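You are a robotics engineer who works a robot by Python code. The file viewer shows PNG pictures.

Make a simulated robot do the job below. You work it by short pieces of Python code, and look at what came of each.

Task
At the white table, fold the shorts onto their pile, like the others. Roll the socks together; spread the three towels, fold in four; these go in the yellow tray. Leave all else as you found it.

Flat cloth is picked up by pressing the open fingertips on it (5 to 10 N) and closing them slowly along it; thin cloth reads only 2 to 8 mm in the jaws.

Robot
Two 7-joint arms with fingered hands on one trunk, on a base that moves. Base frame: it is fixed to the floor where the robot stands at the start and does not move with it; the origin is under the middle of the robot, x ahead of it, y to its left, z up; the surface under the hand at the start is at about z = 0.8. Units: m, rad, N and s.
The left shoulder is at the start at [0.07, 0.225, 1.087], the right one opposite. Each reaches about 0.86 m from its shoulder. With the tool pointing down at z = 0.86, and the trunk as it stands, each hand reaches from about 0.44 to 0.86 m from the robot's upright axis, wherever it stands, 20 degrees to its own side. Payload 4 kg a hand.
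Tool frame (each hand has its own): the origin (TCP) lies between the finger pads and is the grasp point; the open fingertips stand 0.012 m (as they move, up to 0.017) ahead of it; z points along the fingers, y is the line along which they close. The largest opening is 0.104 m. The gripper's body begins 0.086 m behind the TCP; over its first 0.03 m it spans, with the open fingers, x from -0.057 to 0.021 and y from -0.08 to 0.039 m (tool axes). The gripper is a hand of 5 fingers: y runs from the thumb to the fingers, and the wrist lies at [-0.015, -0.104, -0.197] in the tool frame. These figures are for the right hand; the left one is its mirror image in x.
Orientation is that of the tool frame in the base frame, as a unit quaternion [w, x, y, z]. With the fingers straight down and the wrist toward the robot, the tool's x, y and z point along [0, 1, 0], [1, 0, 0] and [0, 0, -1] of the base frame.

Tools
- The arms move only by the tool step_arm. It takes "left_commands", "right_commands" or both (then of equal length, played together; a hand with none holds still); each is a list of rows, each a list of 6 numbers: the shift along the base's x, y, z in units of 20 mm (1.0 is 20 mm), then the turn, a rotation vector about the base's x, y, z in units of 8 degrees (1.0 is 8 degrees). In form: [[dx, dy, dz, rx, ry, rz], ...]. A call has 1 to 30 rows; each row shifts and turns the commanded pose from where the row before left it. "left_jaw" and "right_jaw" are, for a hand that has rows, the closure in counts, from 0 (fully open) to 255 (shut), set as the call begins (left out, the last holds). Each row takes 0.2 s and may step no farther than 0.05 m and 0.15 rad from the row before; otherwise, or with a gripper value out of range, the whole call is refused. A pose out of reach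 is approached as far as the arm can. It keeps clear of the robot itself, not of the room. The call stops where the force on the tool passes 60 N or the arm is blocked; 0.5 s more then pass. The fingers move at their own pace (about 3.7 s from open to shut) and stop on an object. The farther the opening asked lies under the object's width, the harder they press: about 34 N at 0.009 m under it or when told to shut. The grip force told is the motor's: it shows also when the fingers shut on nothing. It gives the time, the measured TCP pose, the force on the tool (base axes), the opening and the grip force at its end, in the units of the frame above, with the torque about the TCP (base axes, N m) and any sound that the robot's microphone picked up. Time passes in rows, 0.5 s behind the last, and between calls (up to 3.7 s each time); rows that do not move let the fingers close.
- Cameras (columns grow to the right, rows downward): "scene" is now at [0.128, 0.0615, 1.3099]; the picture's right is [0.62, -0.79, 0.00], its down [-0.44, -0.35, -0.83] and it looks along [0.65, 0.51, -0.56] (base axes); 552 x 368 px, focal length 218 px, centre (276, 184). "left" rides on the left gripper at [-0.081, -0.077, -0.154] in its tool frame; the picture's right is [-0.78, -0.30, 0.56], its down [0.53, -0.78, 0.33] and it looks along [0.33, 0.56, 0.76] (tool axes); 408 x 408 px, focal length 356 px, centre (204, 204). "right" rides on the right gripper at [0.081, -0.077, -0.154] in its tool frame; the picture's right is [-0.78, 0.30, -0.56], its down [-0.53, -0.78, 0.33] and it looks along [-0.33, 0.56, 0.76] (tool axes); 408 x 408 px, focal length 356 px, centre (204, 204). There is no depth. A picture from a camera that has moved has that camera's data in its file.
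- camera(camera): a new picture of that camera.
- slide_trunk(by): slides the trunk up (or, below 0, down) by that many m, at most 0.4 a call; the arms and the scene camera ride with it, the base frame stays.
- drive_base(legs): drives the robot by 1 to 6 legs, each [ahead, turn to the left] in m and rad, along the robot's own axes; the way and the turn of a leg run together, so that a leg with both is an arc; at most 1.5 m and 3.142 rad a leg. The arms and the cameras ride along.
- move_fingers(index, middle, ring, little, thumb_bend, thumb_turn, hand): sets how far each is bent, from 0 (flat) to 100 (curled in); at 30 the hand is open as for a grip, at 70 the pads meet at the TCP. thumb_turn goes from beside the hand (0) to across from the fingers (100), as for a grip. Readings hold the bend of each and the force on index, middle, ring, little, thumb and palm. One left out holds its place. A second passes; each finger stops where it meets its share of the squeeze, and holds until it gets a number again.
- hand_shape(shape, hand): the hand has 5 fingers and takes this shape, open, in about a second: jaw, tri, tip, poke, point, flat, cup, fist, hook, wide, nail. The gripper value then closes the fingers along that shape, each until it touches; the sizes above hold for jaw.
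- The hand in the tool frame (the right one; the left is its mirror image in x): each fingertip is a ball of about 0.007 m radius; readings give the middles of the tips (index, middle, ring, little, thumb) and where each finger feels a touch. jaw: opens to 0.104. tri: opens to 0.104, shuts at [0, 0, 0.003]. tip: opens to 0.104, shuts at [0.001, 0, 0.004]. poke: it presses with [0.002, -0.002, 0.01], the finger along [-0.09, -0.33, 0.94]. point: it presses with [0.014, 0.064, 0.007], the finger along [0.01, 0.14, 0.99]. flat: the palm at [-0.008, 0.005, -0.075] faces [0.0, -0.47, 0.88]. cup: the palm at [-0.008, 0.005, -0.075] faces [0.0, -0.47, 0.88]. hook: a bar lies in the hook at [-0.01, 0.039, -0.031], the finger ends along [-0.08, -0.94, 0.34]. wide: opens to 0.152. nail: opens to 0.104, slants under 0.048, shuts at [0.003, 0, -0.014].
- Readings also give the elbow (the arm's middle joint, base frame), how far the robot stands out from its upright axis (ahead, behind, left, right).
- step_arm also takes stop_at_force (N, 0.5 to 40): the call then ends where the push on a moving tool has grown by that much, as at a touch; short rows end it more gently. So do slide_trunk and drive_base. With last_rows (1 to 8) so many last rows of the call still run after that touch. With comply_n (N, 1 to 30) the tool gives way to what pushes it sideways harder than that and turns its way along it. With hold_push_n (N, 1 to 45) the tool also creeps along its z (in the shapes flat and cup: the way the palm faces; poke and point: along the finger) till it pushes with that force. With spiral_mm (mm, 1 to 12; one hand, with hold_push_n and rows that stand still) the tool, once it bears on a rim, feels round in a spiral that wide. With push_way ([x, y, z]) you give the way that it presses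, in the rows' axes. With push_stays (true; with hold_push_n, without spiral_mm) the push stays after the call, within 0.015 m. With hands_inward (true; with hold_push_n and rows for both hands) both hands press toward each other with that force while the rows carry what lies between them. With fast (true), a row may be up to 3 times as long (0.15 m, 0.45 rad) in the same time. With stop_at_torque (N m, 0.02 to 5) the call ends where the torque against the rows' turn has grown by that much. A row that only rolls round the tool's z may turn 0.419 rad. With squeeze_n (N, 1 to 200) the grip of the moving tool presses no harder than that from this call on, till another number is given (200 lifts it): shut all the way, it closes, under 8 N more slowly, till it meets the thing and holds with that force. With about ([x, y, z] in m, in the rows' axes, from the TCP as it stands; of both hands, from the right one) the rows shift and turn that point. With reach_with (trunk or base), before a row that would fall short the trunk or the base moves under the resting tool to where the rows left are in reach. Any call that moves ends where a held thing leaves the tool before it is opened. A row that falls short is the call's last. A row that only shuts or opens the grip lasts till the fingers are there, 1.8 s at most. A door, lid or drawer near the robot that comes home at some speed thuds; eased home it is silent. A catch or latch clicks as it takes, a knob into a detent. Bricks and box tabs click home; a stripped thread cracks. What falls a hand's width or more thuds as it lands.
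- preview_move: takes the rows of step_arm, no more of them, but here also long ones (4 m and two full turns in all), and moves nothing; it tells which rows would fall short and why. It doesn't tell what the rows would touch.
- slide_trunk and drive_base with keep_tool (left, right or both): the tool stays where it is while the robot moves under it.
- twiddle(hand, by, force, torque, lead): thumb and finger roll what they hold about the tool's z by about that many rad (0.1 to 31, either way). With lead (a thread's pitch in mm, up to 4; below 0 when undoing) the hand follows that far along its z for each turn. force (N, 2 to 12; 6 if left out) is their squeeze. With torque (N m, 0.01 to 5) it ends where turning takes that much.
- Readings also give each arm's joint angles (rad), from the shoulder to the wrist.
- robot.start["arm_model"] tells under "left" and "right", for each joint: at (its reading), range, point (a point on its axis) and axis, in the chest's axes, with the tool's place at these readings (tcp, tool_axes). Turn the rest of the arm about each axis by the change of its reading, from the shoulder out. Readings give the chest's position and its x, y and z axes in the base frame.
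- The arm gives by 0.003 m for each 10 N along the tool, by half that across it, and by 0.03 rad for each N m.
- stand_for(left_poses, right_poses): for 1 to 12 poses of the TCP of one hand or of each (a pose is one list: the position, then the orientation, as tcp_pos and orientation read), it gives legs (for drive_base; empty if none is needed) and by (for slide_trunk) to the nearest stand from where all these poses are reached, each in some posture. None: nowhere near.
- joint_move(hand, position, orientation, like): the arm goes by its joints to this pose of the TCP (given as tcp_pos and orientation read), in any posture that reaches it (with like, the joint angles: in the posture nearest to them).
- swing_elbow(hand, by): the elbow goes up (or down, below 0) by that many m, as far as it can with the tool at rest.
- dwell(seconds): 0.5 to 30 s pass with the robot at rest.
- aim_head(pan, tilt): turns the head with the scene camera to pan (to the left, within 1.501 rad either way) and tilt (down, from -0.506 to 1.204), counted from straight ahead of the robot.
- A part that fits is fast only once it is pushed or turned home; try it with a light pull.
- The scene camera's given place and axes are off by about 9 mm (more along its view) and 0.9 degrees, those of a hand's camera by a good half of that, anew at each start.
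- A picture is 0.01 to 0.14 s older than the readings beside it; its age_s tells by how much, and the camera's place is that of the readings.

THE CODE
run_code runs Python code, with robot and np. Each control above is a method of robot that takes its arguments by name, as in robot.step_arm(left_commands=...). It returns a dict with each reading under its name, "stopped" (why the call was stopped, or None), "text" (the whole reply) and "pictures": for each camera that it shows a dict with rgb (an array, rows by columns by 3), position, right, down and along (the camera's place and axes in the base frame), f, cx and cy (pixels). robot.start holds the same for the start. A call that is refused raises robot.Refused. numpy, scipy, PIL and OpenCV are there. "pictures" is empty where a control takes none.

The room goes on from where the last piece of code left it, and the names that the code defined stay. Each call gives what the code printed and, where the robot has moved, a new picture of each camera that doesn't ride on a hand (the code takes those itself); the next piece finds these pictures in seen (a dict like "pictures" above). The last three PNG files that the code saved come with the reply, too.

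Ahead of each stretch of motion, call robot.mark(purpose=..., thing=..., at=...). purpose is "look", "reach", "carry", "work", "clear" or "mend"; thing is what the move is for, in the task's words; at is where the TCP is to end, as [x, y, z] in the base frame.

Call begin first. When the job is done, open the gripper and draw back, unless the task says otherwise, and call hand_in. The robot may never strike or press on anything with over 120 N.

Request:
begin()

```text
The code runs in /workdir/runs/start0.
clock: 0.0
left_tcp_pos: [0.3992, 0.4385, 1.4242]
left_orientation: [0.0, 0.707, 0.707, 0.0]
left_force: [0.0, 0.0, 0.0]
left_ft_torque: [0.0, 0.0, 0.0]
left_grip_width: 0.1038
left_grasp_force: 0.1
left_shape: jaw
left_bend: [30.0, 30.0, 30.0, 30.0, 30.0, 97.0]
left_finger forces: [0.0, 0.0, 0.0, 0.0, 0.0, 0.1]
left_fingertips: [[-0.0057, 0.0585, 0.003], [0.0108, 0.0582, 0.0042], [0.0278, 0.06, 0.0005], [0.043, 0.0572, -0.0194], [0.0003, -0.0589, 0.0016]]
left_joint angles: [-0.166, 2.559, 0.733, 0.602, 2.203, -1.888, -0.145]
left_elbow: [0.131, 0.395, 1.364]
right_tcp_pos: [0.4408, 0.0165, 1.3755]
right_orientation: [0.0, 0.707, 0.707, 0.0]
right_force: [0.0, 0.0, 0.0]
right_ft_torque: [0.0, 0.0, 0.0]
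right_grip_width: 0.1038
right_grasp_force: 0.1
right_shape: jaw
right_bend: [30.0, 30.0, 30.0, 30.0, 30.0, 97.0]
right_finger forces: [0.0, 0.0, 0.1, 0.0, 0.0, 0.0]
right_fingertips: [[0.0059, 0.0582, 0.0036], [-0.0109, 0.0595, 0.0037], [-0.0278, 0.0585, -0.0003], [-0.0429, 0.0562, -0.0188], [0.0004, -0.0593, 0.002]]
right_joint angles: [2.698, 0.024, -1.705, 0.862, -1.124, 1.794, -2.286]
right_elbow: [0.214, -0.213, 1.384]
trunk travel left (down, up): [-0.582, 0.358]
robot x, y, heading: [0.0014, 0.0026, -0.002]
stands out: [0.52, 0.27, 0.5, 0.31]
chest position: [0.0002, 0.0002, 1.087]
chest axes: [[1.0, 0.0, -0.0002], [0.0, 1.0, -0.0002], [0.0002, 0.0002, 1.0]]
head pan, tilt: [0.667, 0.597]
at 0 s; pictures: scene
```

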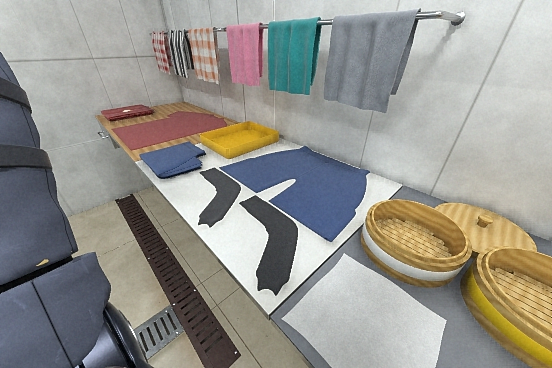

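```python
import numpy as np, cv2
from PIL import Image
print(robot.start.keys())
p=robot.start['pictures']['scene']
print({k:v for k,v in p.items() if k!='rgb'})
def save(p,name,s=3,crop=None):
    im=p['rgb']
    if crop: 
        x0,y0,x1,y1=crop; im=im[y0:y1,x0:x1]
    im=cv2.resize(im,None,fx=s,fy=s,interpolation=cv2.INTER_CUBIC)
    Image.fromarray(im).save(name)
save(p,'s0.png')
print(robot.start['arm_model'])
for c in ['left','right']:
    r=robot.camera(camera=c)
    save(r['pictures'][c],c+'.png',2)
```

```text
dict_keys(['stopped', 'text', 'clock', 'left_tcp_pos', 'left_orientation', 'left_force', 'left_ft_torque', 'left_grip_width', 'left_grasp_force', 'left_shape', 'left_bend', 'left_finger forces', 'left_fingertips', 'left_joint angles', 'left_elbow', 'right_tcp_pos', 'right_orientation', 'right_force', 'right_ft_torque', 'right_grip_width', 'right_grasp_force', 'right_shape', 'right_bend', 'right_finger forces', 'right_fingertips', 'right_joint angles', 'right_elbow', 'trunk travel left (down, up)', 'robot x, y, heading', 'stands out', 'chest position', 'chest axes', 'head pan, tilt', 'pictures', 'arm_model'])
{'position': array([0.128 , 0.0615, 1.3099]), 'right': array([ 0.6187, -0.7856,  0.    ]), 'down': array([-0.4413, -0.3475, -0.8273]), 'along': array([ 0.65  ,  0.5119, -0.5617]), 'f': 217.6, 'cx': 276.0, 'cy': 184.0, 'age_s': 0.032}
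{'left': {'at': [-0.16616, 2.55918, 0.73339, 0.60161, 2.20208, -1.8881, -0.14451], 'range': [[-1.15192, 2.96706], [-0.40143, 2.56563], [-2.56563, 2.56563], [0.03491, 2.51327], [-2.86234, 2.86234], [-2.00713, 2.00713], [-3.00197, 3.00197]], 'point': [[0.0698, 0.1548, 0.0001], [0.0698, 0.2248, 0.0001], [0.0835, 0.2793, 0.0817], [0.1313, 0.3951, 0.2767], [0.1756, 0.4242, 0.363], [0.2942, 0.453, 0.5348], [0.3273, 0.453, 0.4909]], 'axis': [[0.0, -1.0, -0.0002], [0.9862, 0.0, -0.1653], [-0.138, -0.5499, -0.8237], [0.5926, 0.6205, -0.5136], [-0.5629, -0.137, -0.8151], [0.1153, -0.9895, 0.0867], [-0.6019, -0.0002, 0.7986]], 'slides': [False, False, False, False, False, False, False], 'tcp': [0.3987, 0.4381, 0.3376], 'tool_axes': [[-0.0002, 1.0, 0.0], [1.0, 0.0002, 0.0001], [0.0001, 0.0, -1.0]]}, 'right': {'at': [2.6988, 0.02513, -1.70466, 0.86149, -1.12399, 1.79333, -2.28708], 'range': [[-1.15192, 2.96706], [-0.40143, 2.56563], [-2.56563, 2.56563], [0.03491, 2.51327], [-2.86234, 2.86234], [-2.00713, 2.00713], [-3.00197, 3.00197]], 'point': [[0.0698, -0.1552, 0.0001], [0.0698, -0.2252, 0.0], [0.1122, -0.2277, 0.0895], [0.2138, -0.2137, 0.2974], [0.2561, -0.1541, 0.3674], [0.3359, 0.0009, 0.4859], [0.369, 0.001, 0.442]], 'axis': [[0.0, -1.0, -0.0002], [0.9036, 0.0001, -0.4284], [0.4282, -0.0253, 0.9033], [-0.8941, 0.1334, 0.4276], [0.3785, 0.7353, 0.5622], [-0.6022, 0.6569, -0.4537], [0.602, 0.0004, -0.7985]], 'slides': [False, False, False, False, False, False, False], 'tcp': [0.4404, 0.016, 0.2887], 'tool_axes': [[0.0, 1.0, 0.0005], [1.0, 0.0, 0.0002], [0.0002, 0.0005, -1.0]]}}
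at 0 s; pictures: s0.png, left.png, right.png
```

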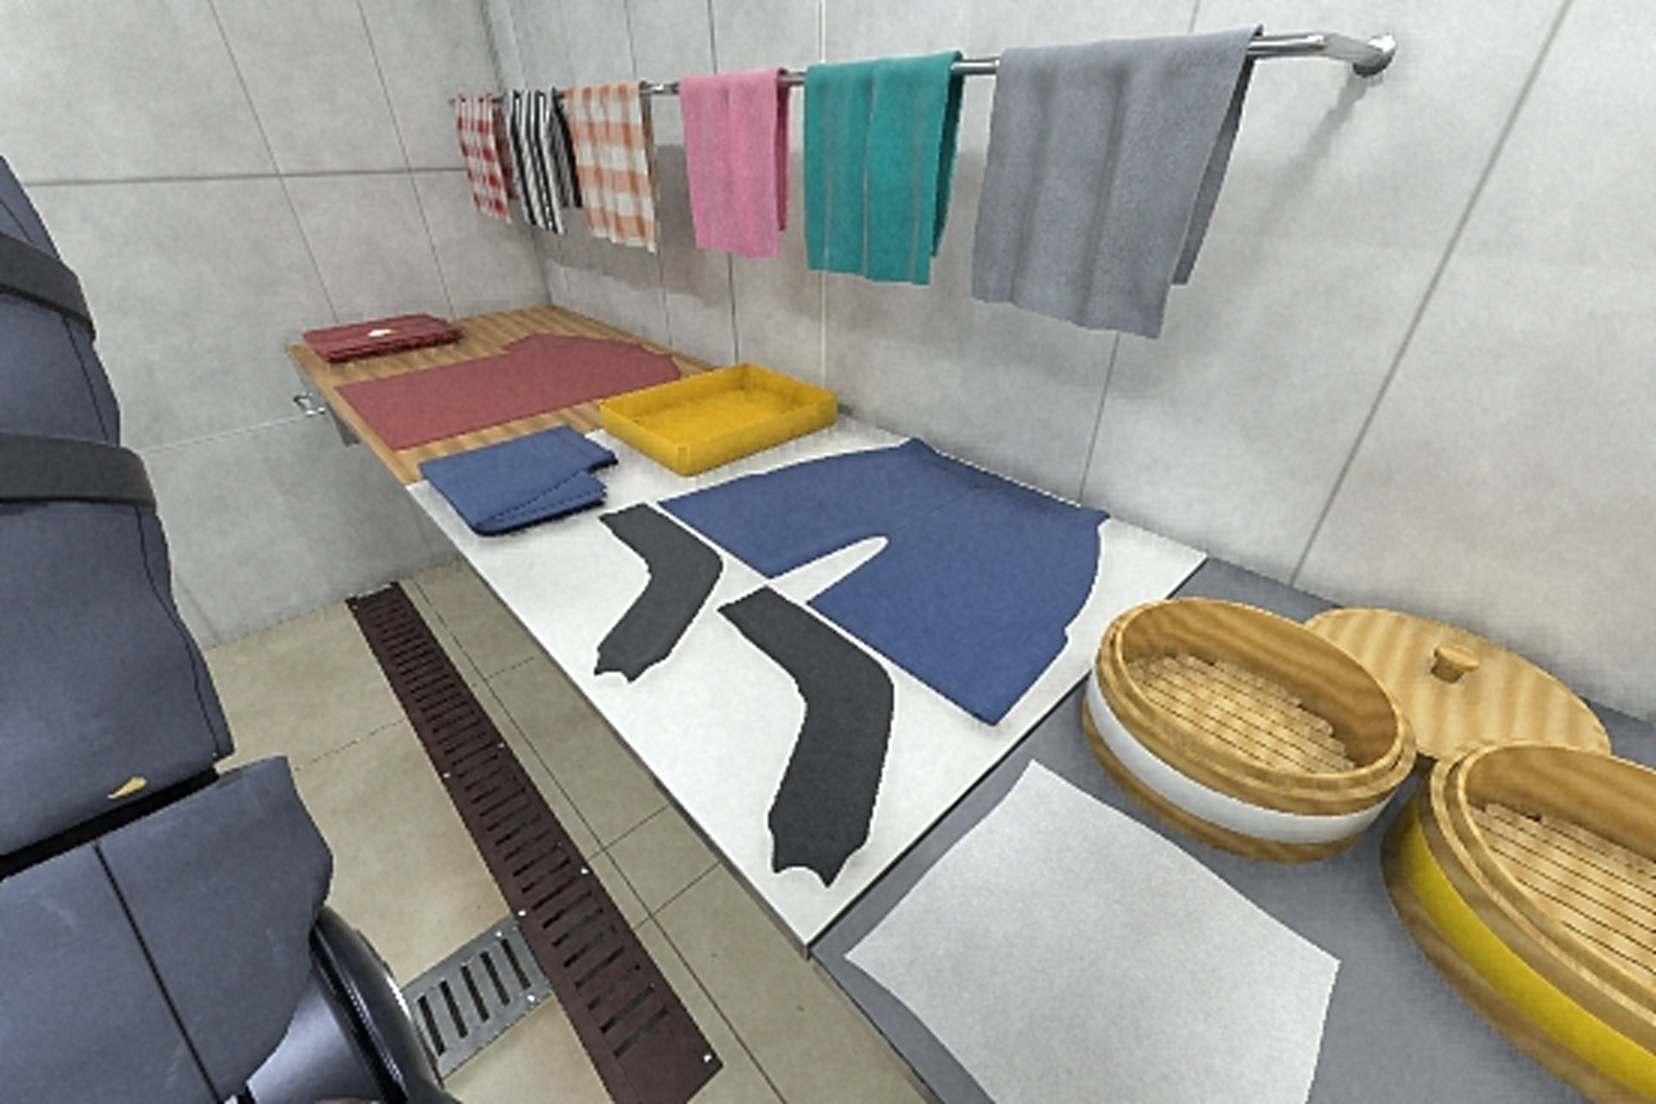

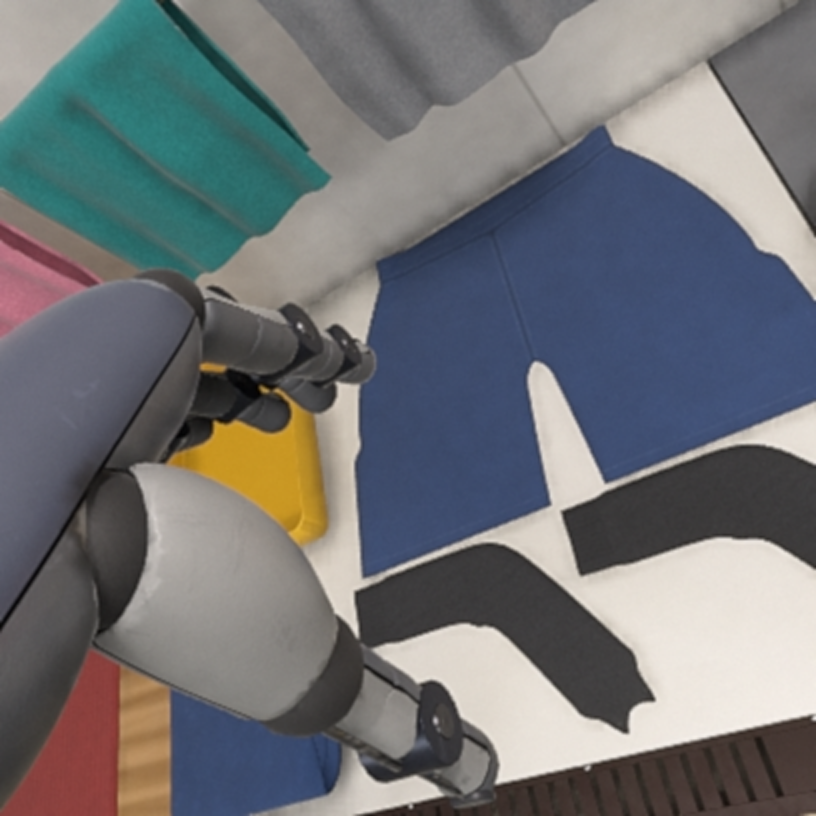

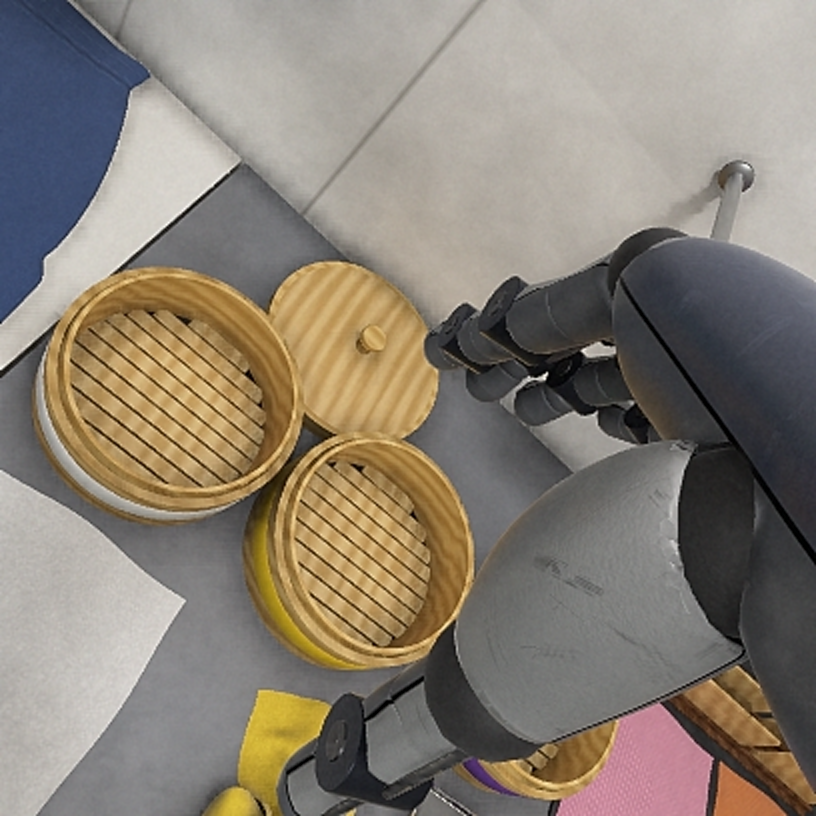

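```python
def ray(p,u,v):
    d=np.array(p['along'])+np.array(p['right'])*(u-p['cx'])/p['f']+np.array(p['down'])*(v-p['cy'])/p['f']
    return np.array(p['position'],float),d/np.linalg.norm(d)
def onz(p,u,v,z=0.8):
    o,d=ray(p,u,v); return o+d*(z-o[2])/d[2]
def onx(p,u,v,x):
    o,d=ray(p,u,v); return o+d*(x-o[0])/d[0]
def proj(p,P):
    P=np.asarray(P,float); d=P-np.array(p['position'])
    z=d@np.array(p['along'])
    return np.stack([p['cx']+p['f']*(d@np.array(p['right']))/z, p['cy']+p['f']*(d@np.array(p['down']))/z],-1),z
def tri(obs):
    A=np.zeros((3,3));b=np.zeros(3)
    for p,u,v in obs:
        o,d=ray(p,u,v);M=np.eye(3)-np.outer(d,d);A+=M;b+=M@o
    X=np.linalg.solve(A,b)
    return X,[np.round(proj(p,X)[0]-[u,v],1) for p,u,v in obs]
def top(p,name,z=0.8,xr=(0.2,1.05),yr=(0.1,1.4),res=0.001,grid=0.05):
    # up = +x, left = +y
    xs=np.arange(xr[1],xr[0],-res); ys=np.arange(yr[1],yr[0],-res)
    X,Y=np.meshgrid(xs,ys,indexing='ij')
    uv,zz=proj(p,np.stack([X,Y,np.full_like(X,z)],-1))
    uv[zz<=0]=-10
    im=cv2.remap(p['rgb'],(uv[...,0]-0.5).astype(np.float32),(uv[...,1]-0.5).astype(np.float32),cv2.INTER_CUBIC)
    im=np.ascontiguousarray(im)
    if grid:
        ov=im.copy()
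        for x in np.arange(np.ceil(xr[0]/grid)*grid,xr[1],grid):
            r=int(round((xr[1]-x)/res)); cv2.line(ov,(0,r),(im.shape[1],r),(255,0,0),1)
        for y in np.arange(np.ceil(yr[0]/grid)*grid,yr[1],grid):
            c=int(round((yr[1]-y)/res)); cv2.line(ov,(c,0),(c,im.shape[0]),(255,0,0),1)
        im=cv2.addWeighted(ov,0.3,im,0.7,0)
        for x in np.arange(np.ceil(xr[0]/grid)*grid,xr[1],grid):
            r=int(round((xr[1]-x)/res)); cv2.putText(im,'%.2f'%x,(2,r+4),0,0.45,(255,30,30),1)
        for y in np.arange(np.ceil(yr[0]/grid)*grid,yr[1],grid):
            c=int(round((yr[1]-y)/res)); cv2.putText(im,'%.2f'%y,(c-15,12),0,0.42,(255,30,30),1)
    if name: Image.fromarray(im).save(name)
    return im
S0=robot.camera(camera='scene')['pictures']['scene']
L0=robot.camera(camera='left')['pictures']['left']
R0=robot.camera(camera='right')['pictures']['right']
top(S0,'t0.png',yr=(0.1,1.5));top(L0,'t1.png',yr=(0.1,1.5))
print({k:v for k,v in L0.items() if k!='rgb'})
print(tri([(S0,1108/3,513/3),(L0,604/2,126/2),(R0,150/2,74/2)]))
print(tri([(S0,1208/3,555/3),(L0,708/2,63/2),(R0,241/2,162/2)]))
print(tri([(S0,659/3,503/3),(L0,364/2,577/2)]))
print(tri([(S0,808/3,604/3),(L0,607/2,483/2)]))
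print(tri([(S0,634/3,683/3),(L0,653/2,701/2)]))
print(tri([(S0,914/3,438/3),(L0,377/2,262/2)]))
```

```text
{'position': array([0.3218, 0.3564, 1.5794]), 'right': array([-0.2948, -0.7755, -0.5582]), 'down': array([-0.7764,  0.5349, -0.3332]), 'along': array([ 0.557 ,  0.3352, -0.7598]), 'f': 355.6, 'cx': 204.0, 'cy': 204.0, 'age_s': 0.031}
(array([1.12157766, 0.27130753, 0.77734938]), [array([-0.3, -1.6]), array([-1.7,  2.7]), array([3.4, 4.2])])
(array([1.10619052, 0.11860647, 0.76716279]), [array([-1. , -1.6]), array([-1.6,  2.6]), array([3.4, 3.4])])
(array([0.71692494, 0.8840655 , 0.75333402]), [array([ 1.4, -0.3]), array([-0.4,  2.5])])
(array([0.65964437, 0.51025201, 0.75358921]), [array([ 0.9, -0.3]), array([-0.2,  1.5])])
(array([0.42128696, 0.57777261, 0.75141787]), [array([ 1.2, -0.3]), array([-0.1,  2.1])])
(array([1.21153117, 0.68076592, 0.75707869]), [array([ 1.4, -0.6]), array([-0.4,  2.6])])
at 0 s; pictures: t0.png, t1.png
```

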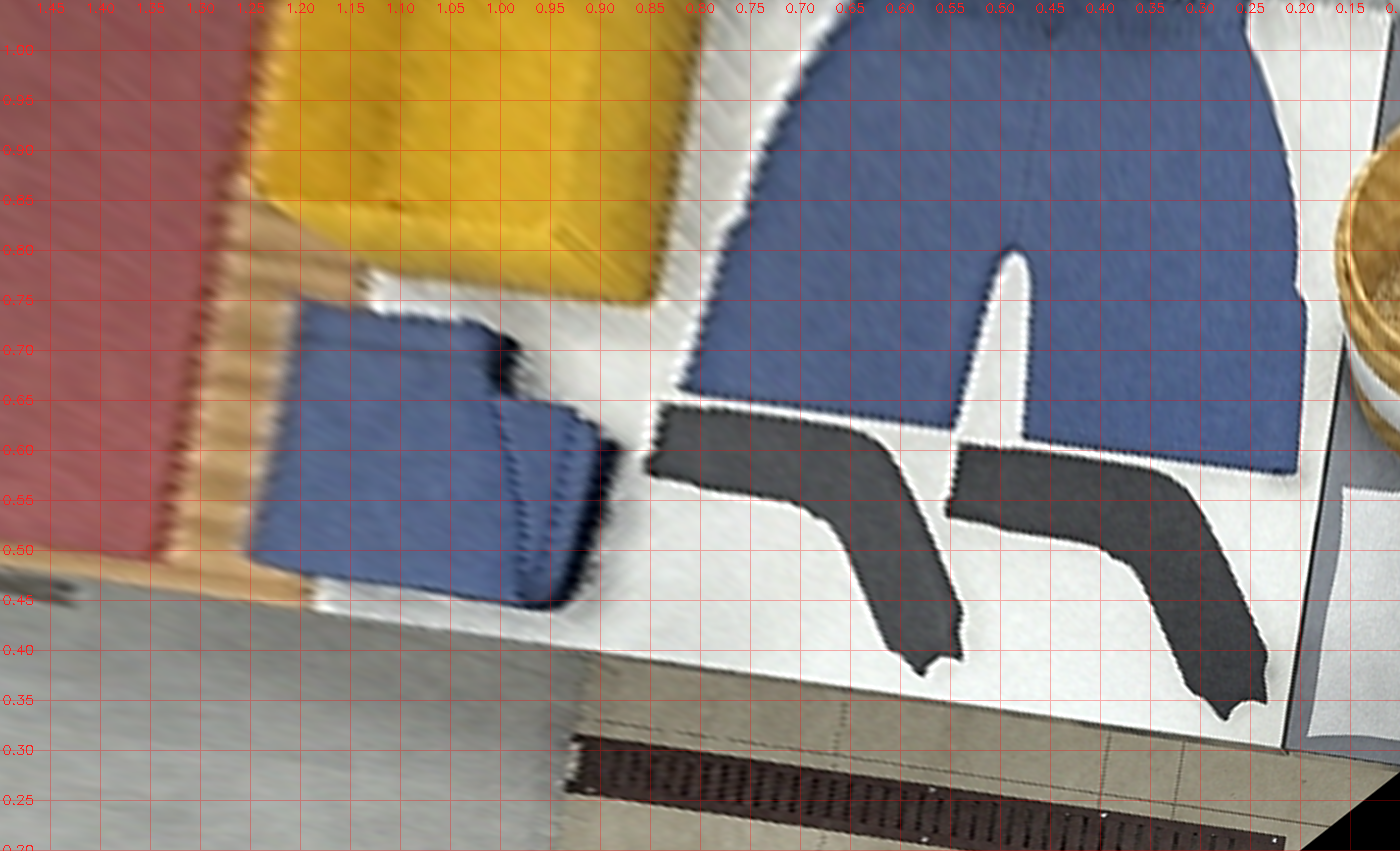

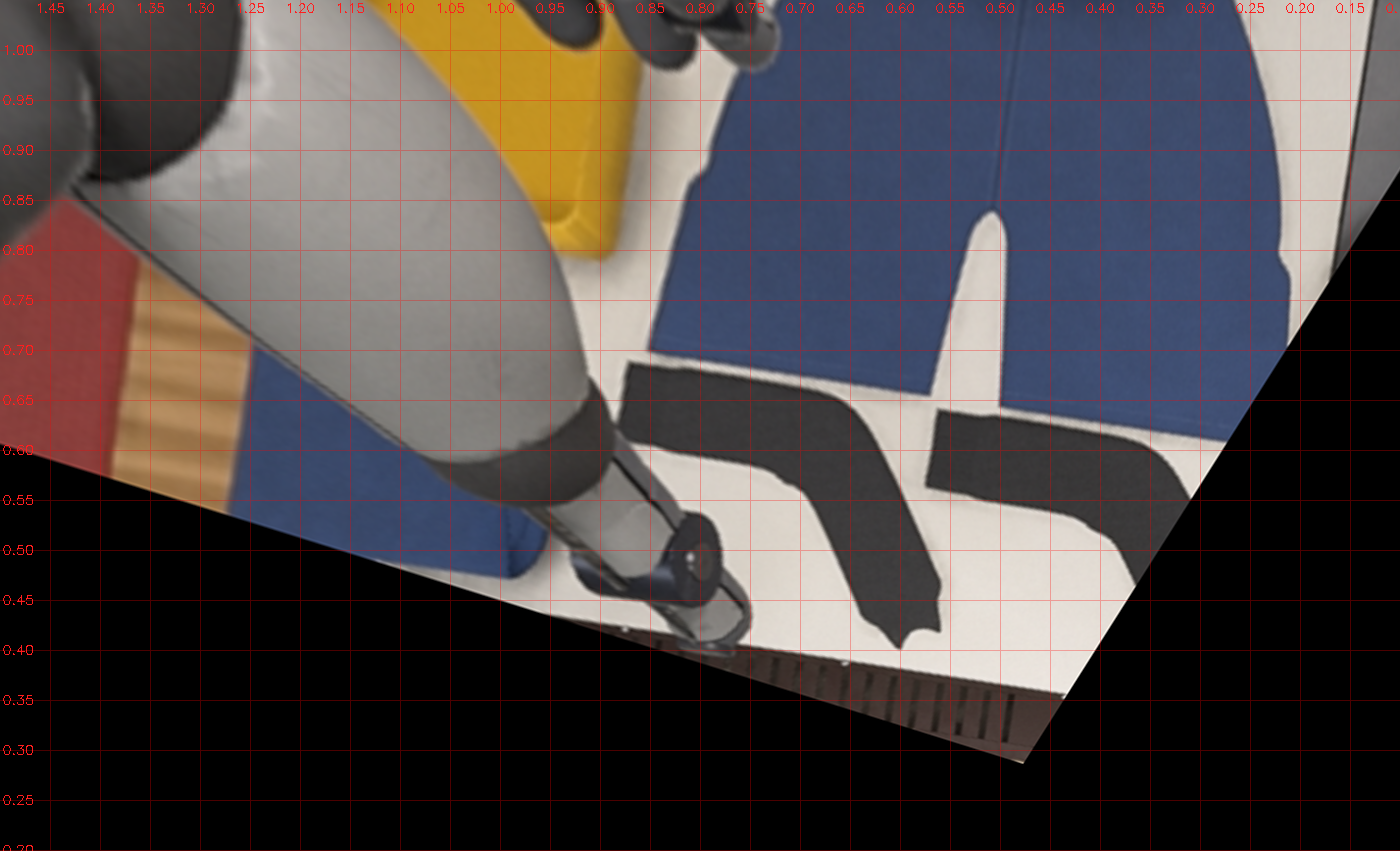

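```python
top(S0,'t0.png',z=0.76,xr=(0.25,1.4),yr=(0.0,1.5));top(L0,'t1.png',z=0.76,xr=(0.25,1.4),yr=(0.0,1.5))
save(S0,'s1.png',5,crop=(130,0,470,190))
print('rail mount',tri([(S0,1376/3,53/3),(R0,737/2,176/2)]))
print('grey low left',tri([(S0,975/3,297/3),(L0,390/2,140/2)]))
print('teal low right front',tri([(S0,927/3,285/3),(L0,330/2,178/2)]))
print('teal low left front',tri([(S0,805/3,269/3),(L0,197/2,276/2)]))
```

```text
rail mount (array([0.54156212, 0.04683442, 1.3926879 ]), [array([ 88.2, -82.8]), array([-140.9,   11.6])])
grey low left (array([0.9814479 , 0.47660337, 1.09984946]), [array([ 0.6, -0.3]), array([-0.2,  1.3])])
teal low right front (array([0.99400311, 0.55807569, 1.10320833]), [array([ 1. , -0.5]), array([-0.3,  2. ])])
teal low left front (array([1.00692722, 0.78004886, 1.10200071]), [array([ 3.4, -1.6]), array([-0.4,  7.3])])
at 0 s; pictures: t0.png, t1.png, s1.png
```

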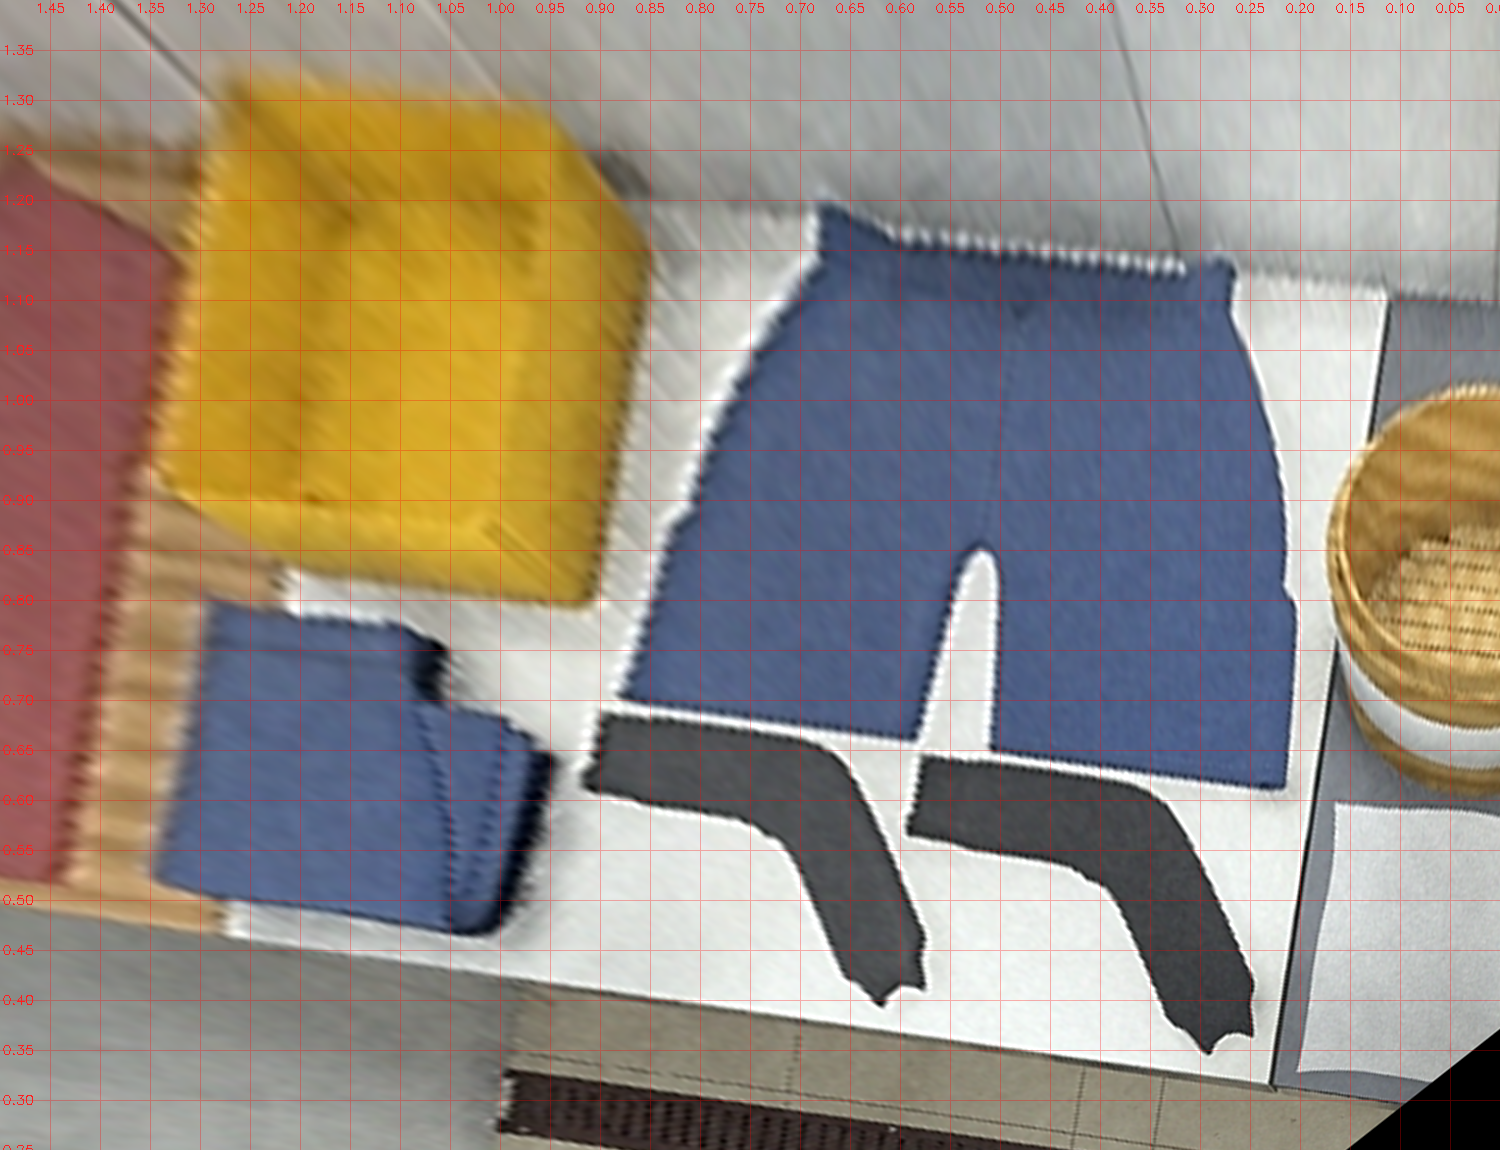

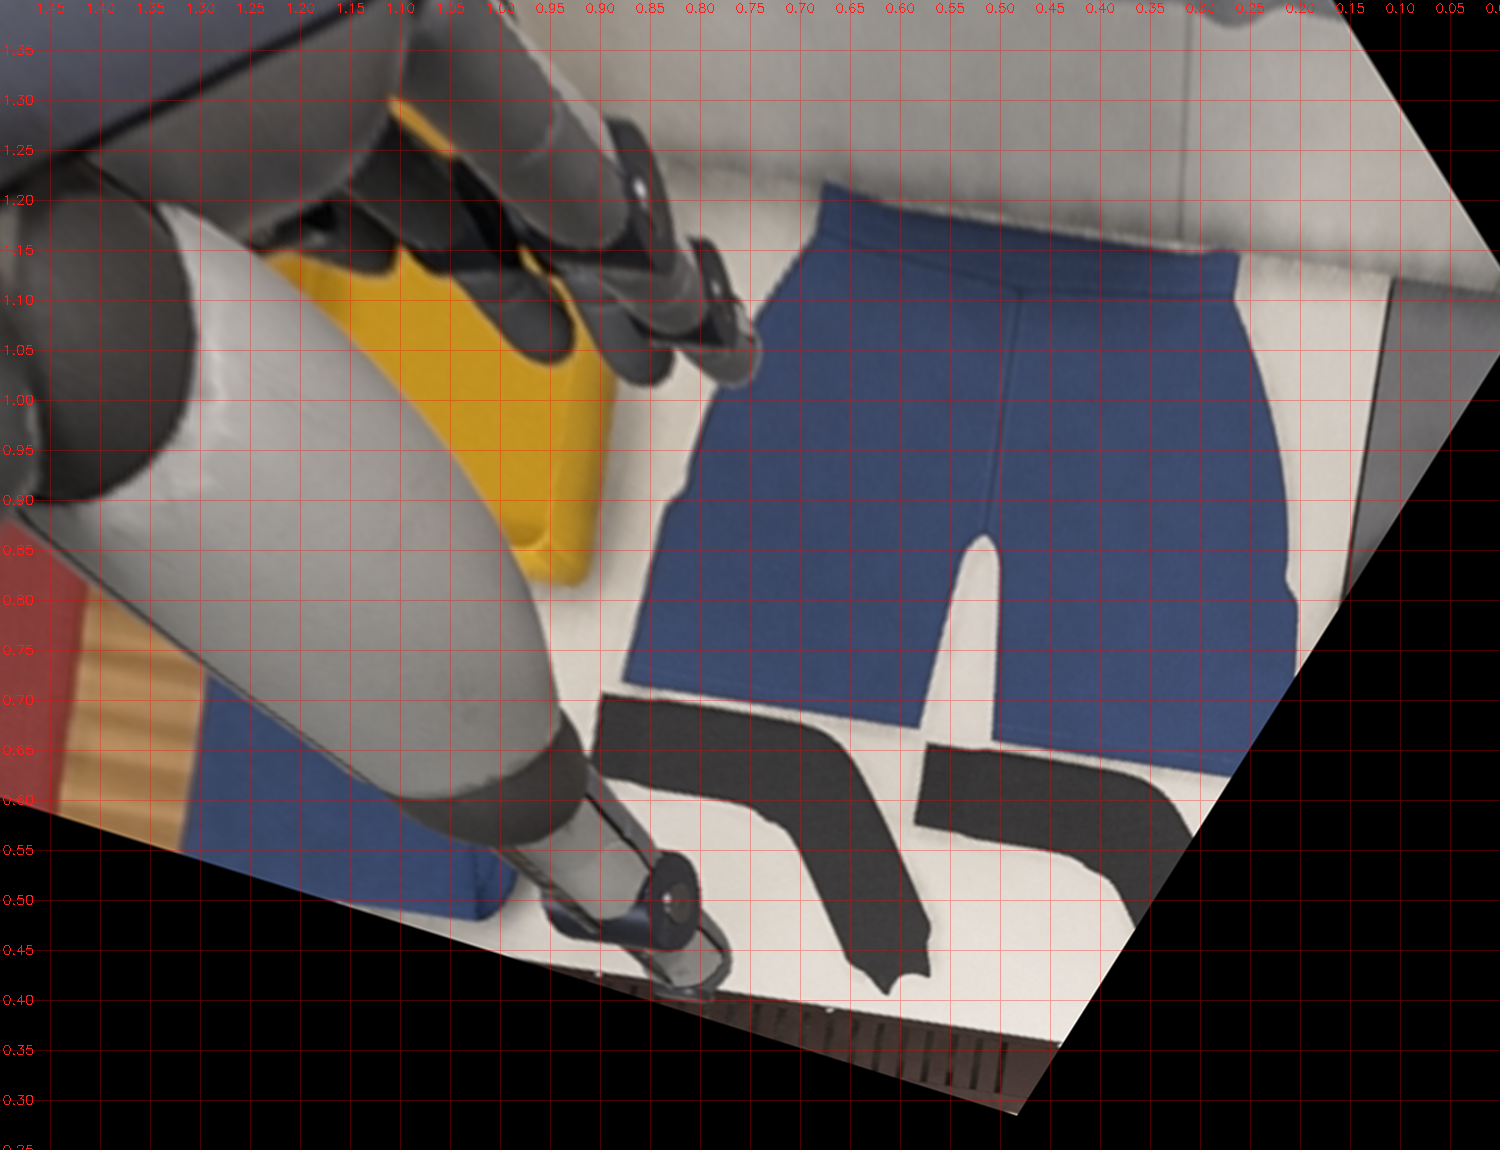

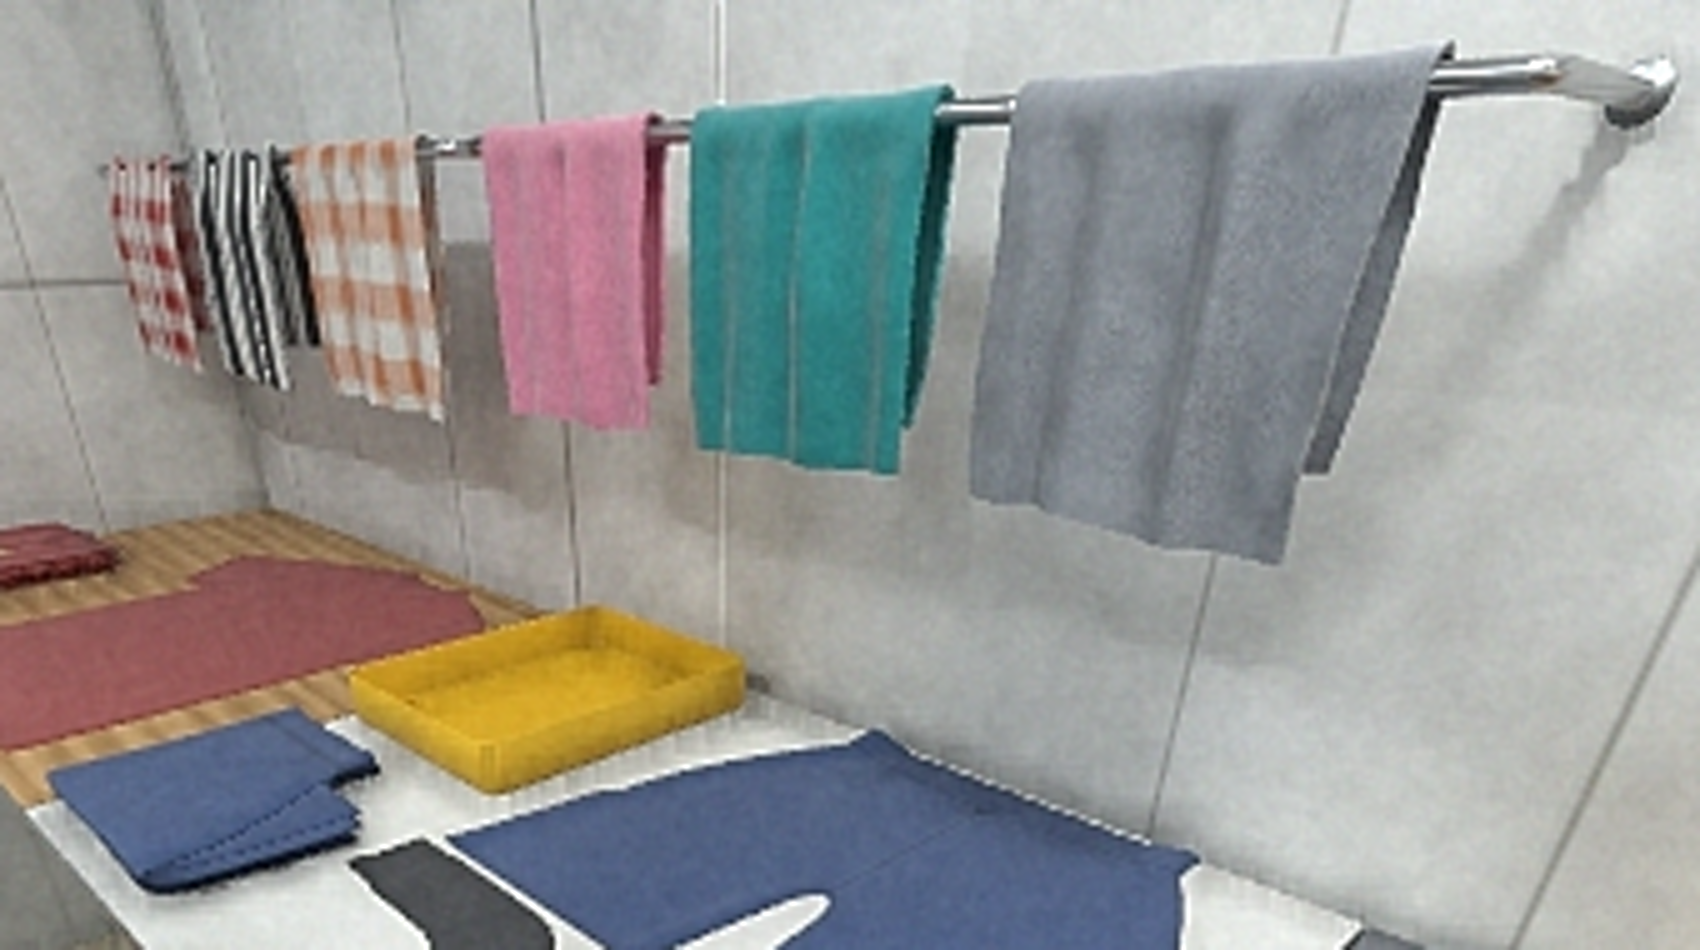

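```python
robot.mark(purpose="look",thing="white table",at=[0.44,0.017,1.376])
r=robot.aim_head(pan=0.0,tilt=1.05)
print(r['text'])
S1=robot.camera(camera='scene')['pictures']['scene']
print({k:v for k,v in S1.items() if k!='rgb'})
save(S1,'s0.png',3)
```

```text
clock: 1.4
left_tcp_pos: [0.3991, 0.4386, 1.4242]
left_orientation: [0.0, 0.707, 0.707, 0.0]
left_force: [0.0, 0.0, 0.0]
left_ft_torque: [0.0, 0.01, -0.01]
left_grip_width: 0.1038
left_grasp_force: 0.0
left_shape: jaw
left_bend: [30.0, 30.0, 30.0, 30.0, 30.0, 97.0]
left_finger forces: [0.0, 0.0, 0.0, 0.0, 0.1, 0.0]
left_fingertips: [[-0.0057, 0.0585, 0.003], [0.0108, 0.0582, 0.0042], [0.0278, 0.06, 0.0005], [0.043, 0.0572, -0.0194], [0.0003, -0.0589, 0.0016]]
left_joint angles: [-0.166, 2.559, 0.733, 0.602, 2.203, -1.888, -0.145]
left_elbow: [0.131, 0.395, 1.364]
right_tcp_pos: [0.4408, 0.0165, 1.3755]
right_orientation: [0.0, 0.707, 0.707, 0.0]
right_force: [0.0, 0.0, 0.0]
right_ft_torque: [0.0, -0.01, 0.0]
right_grip_width: 0.1038
right_grasp_force: 0.1
right_shape: jaw
right_bend: [30.0, 30.0, 30.0, 30.0, 30.0, 97.0]
right_finger forces: [0.0, 0.1, 0.1, 0.0, 0.0, 0.0]
right_fingertips: [[0.0059, 0.0582, 0.0036], [-0.0109, 0.0595, 0.0037], [-0.0278, 0.0585, -0.0003], [-0.0429, 0.0562, -0.0188], [0.0004, -0.0593, 0.002]]
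right_joint angles: [2.698, 0.024, -1.705, 0.862, -1.124, 1.794, -2.286]
right_elbow: [0.214, -0.213, 1.384]
trunk travel left (down, up): [-0.582, 0.358]
robot x, y, heading: [0.0014, 0.0026, -0.002]
stands out: [0.52, 0.27, 0.5, 0.31]
chest position: [0.0002, 0.0002, 1.087]
chest axes: [[1.0, 0.0, -0.0001], [0.0, 1.0, -0.0002], [0.0001, 0.0002, 1.0]]
head pan, tilt: [0.002, 1.052]
{'position': array([1.2280e-01, 3.0000e-04, 1.2701e+00]), 'right': array([ 1.7e-03, -1.0e+00,  2.0e-04]), 'down': array([-0.8686, -0.0016, -0.4956]), 'along': array([ 4.956e-01,  7.000e-04, -8.686e-01]), 'f': 217.6, 'cx': 276.0, 'cy': 184.0, 'age_s': 0.042}
at 1 s; pictures: scene, s0.png
```

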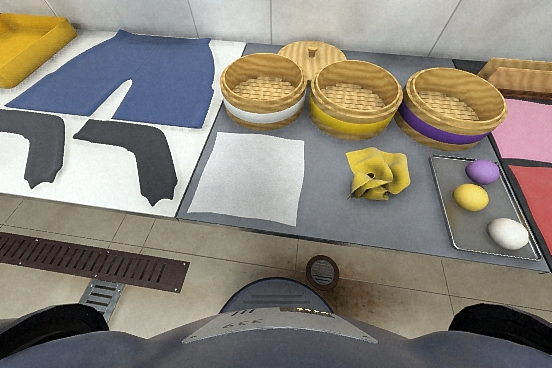

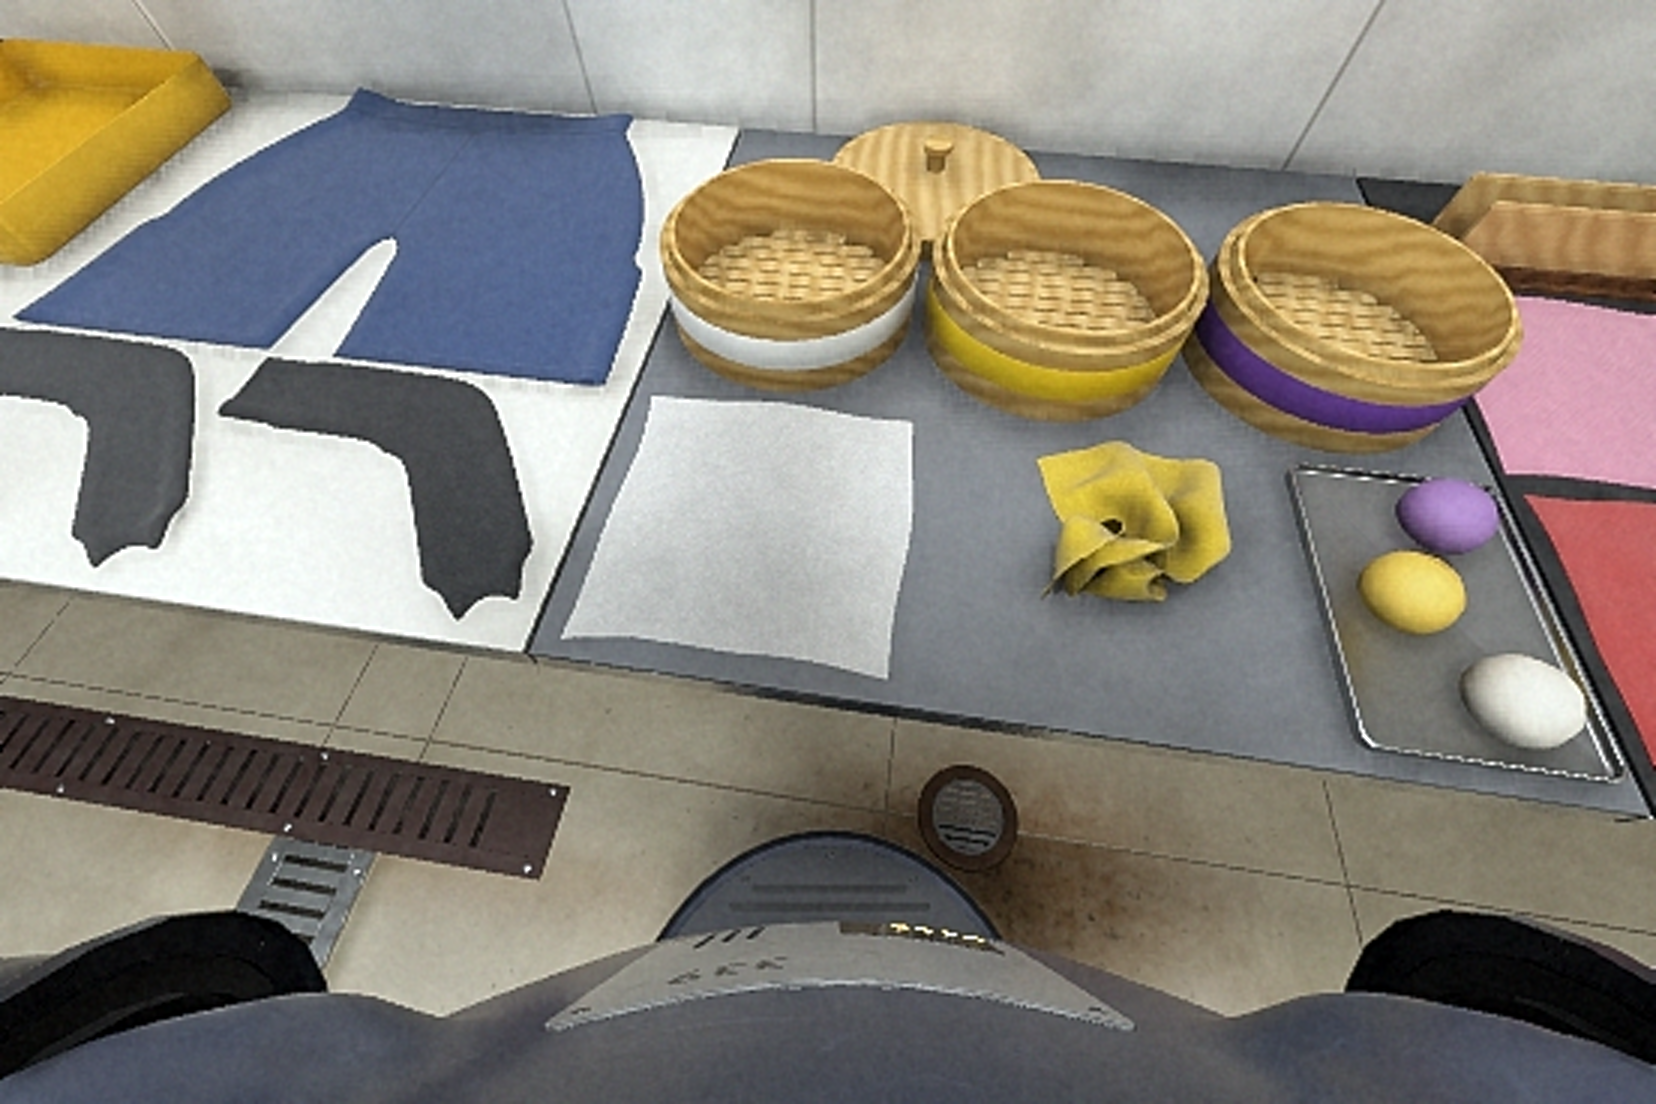

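```python
from scipy.spatial.transform import Rotation as Rot, Slerp
from scipy.optimize import least_squares
AM=robot.start['arm_model']
def fk(h,q,full=False):
    m=AM[h]; R=np.eye(3); t=np.zeros(3); pts=[]
    for i in range(7):
        a=np.array(m['axis'][i]); a=a/np.linalg.norm(a); p=np.array(m['point'][i])
        pts.append(R@p+t)
        th=q[i]-m['at'][i]
        K=np.array([[0,-a[2],a[1]],[a[2],0,-a[0]],[-a[1],a[0],0]])
        Ri=np.eye(3)+np.sin(th)*K+(1-np.cos(th))*K@K
        t=R@(p-Ri@p)+t; R=R@Ri
    P=R@np.array(m['tcp'])+t; Q=R@np.array(m['tool_axes']).T
    return (P,Q,np.array(pts)) if full else (P,Q)
for h in ['left','right']:
    P,Q,pts=fk(h,np.zeros(7),True); print(h,P.round(3),Q.round(2),pts.round(3))
print(tri([(S0,808/3,945/3),(S1,527/3,650/3)]))
for nm,(a,b) in {'front right':(527,650),'front left':(0,577),'back right':(738,128),'back':(230,90)}.items():
    print(nm,onz(S1,a/3,b/3,0.76).round(3))
print(onz(S0,808/3,945/3,0.76),onz(S0,406/3,486/3,0.76),onz(S0,1208/3,555/3,0.76))
```

```text
left [ 0.035  0.21  -0.86 ] [[ 0.   0.8 -0.6]
 [ 1.  -0.   0. ]
 [ 0.  -0.6 -0.8]] [[ 0.07   0.155  0.   ]
 [ 0.07   0.225  0.   ]
 [ 0.07   0.225 -0.099]
 [ 0.09   0.225 -0.33 ]
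 [ 0.07   0.225 -0.429]
 [ 0.07   0.225 -0.64 ]
 [ 0.07   0.225 -0.695]]
right [ 0.035 -0.21  -0.86 ] [[-0.   0.8 -0.6]
 [ 1.   0.  -0. ]
 [ 0.  -0.6 -0.8]] [[ 0.07  -0.155  0.   ]
 [ 0.07  -0.225  0.   ]
 [ 0.07  -0.225 -0.099]
 [ 0.09  -0.225 -0.33 ]
 [ 0.07  -0.225 -0.429]
 [ 0.07  -0.225 -0.64 ]
 [ 0.07  -0.225 -0.695]]
(array([0.28105674, 0.19939391, 0.86311243]), [array([-0.4,  0.4]), array([ 0.2, -0.5])])
front right [0.32 0.25 0.76]
front left [0.387 0.729 0.76 ]
back right [1.111 0.131 0.76 ]
back [1.215 0.904 0.76 ]
[0.31758975 0.23105708 0.76      ] [0.46694211 1.27490882 0.76      ] [1.10830848 0.11303689 0.76      ]
at 1 s; pictures: none, as the robot has not moved
```

```python
robot.mark(purpose="look",thing="way to the white table",at=[0.44,0.017,1.376])
r=robot.aim_head(pan=1.3,tilt=0.95)
S2=robot.camera(camera='scene')['pictures']['scene']
print({k:v for k,v in S2.items() if k!='rgb'})
save(S2,'s0.png',3)
TH=np.radians(-8.2); T0=np.array([0.319,0.24,0.0]); RT=Rot.from_euler('z',TH).as_matrix()
def T(u,v,z): return T0+RT@np.array([u,v,z])
def Ti(P): return RT.T@(np.asarray(P)-T0)
def quat(R):
    q=Rot.from_matrix(R).as_quat(); return [q[3],q[0],q[1],q[2]]
def mat(q): return Rot.from_quat([q[1],q[2],q[3],q[0]]).as_matrix()
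RD=np.array([[0,1,0],[1,0,0],[0,0,-1.]])
for u in [0.55,0.62,0.68,0.72,0.78]:
    s=robot.stand_for(right_poses=[list(T(u,0.5,0.77))+quat(RT@RD)])
    print(u,s['text'] if s else None)
```

```text
{'position': array([0.0716, 0.0774, 1.2779]), 'right': array([ 9.635e-01, -2.675e-01, -1.000e-04]), 'down': array([-0.2177, -0.7839, -0.5815]), 'along': array([ 0.1555,  0.5603, -0.8136]), 'f': 217.6, 'cx': 276.0, 'cy': 184.0, 'age_s': 0.049}
0.55 legs: [[0.0, 1.012], [0.7075, 0.0], [0.0, -1.012]]
by: 0.0
0.62 legs: [[0.0, 1.063], [0.7722, 0.0], [0.0, -1.063]]
by: 0.0
0.68 legs: [[0.0, 1.063], [0.7722, 0.0], [0.0, -0.801]]
by: 0.0
0.72 legs: [[0.0, 1.107], [0.8385, 0.0], [0.0, -0.845]]
by: 0.0
0.78 legs: [[0.0, 1.145], [0.9062, 0.0], [0.0, -0.621]]
by: 0.0
at 3 s; pictures: scene, s0.png
```

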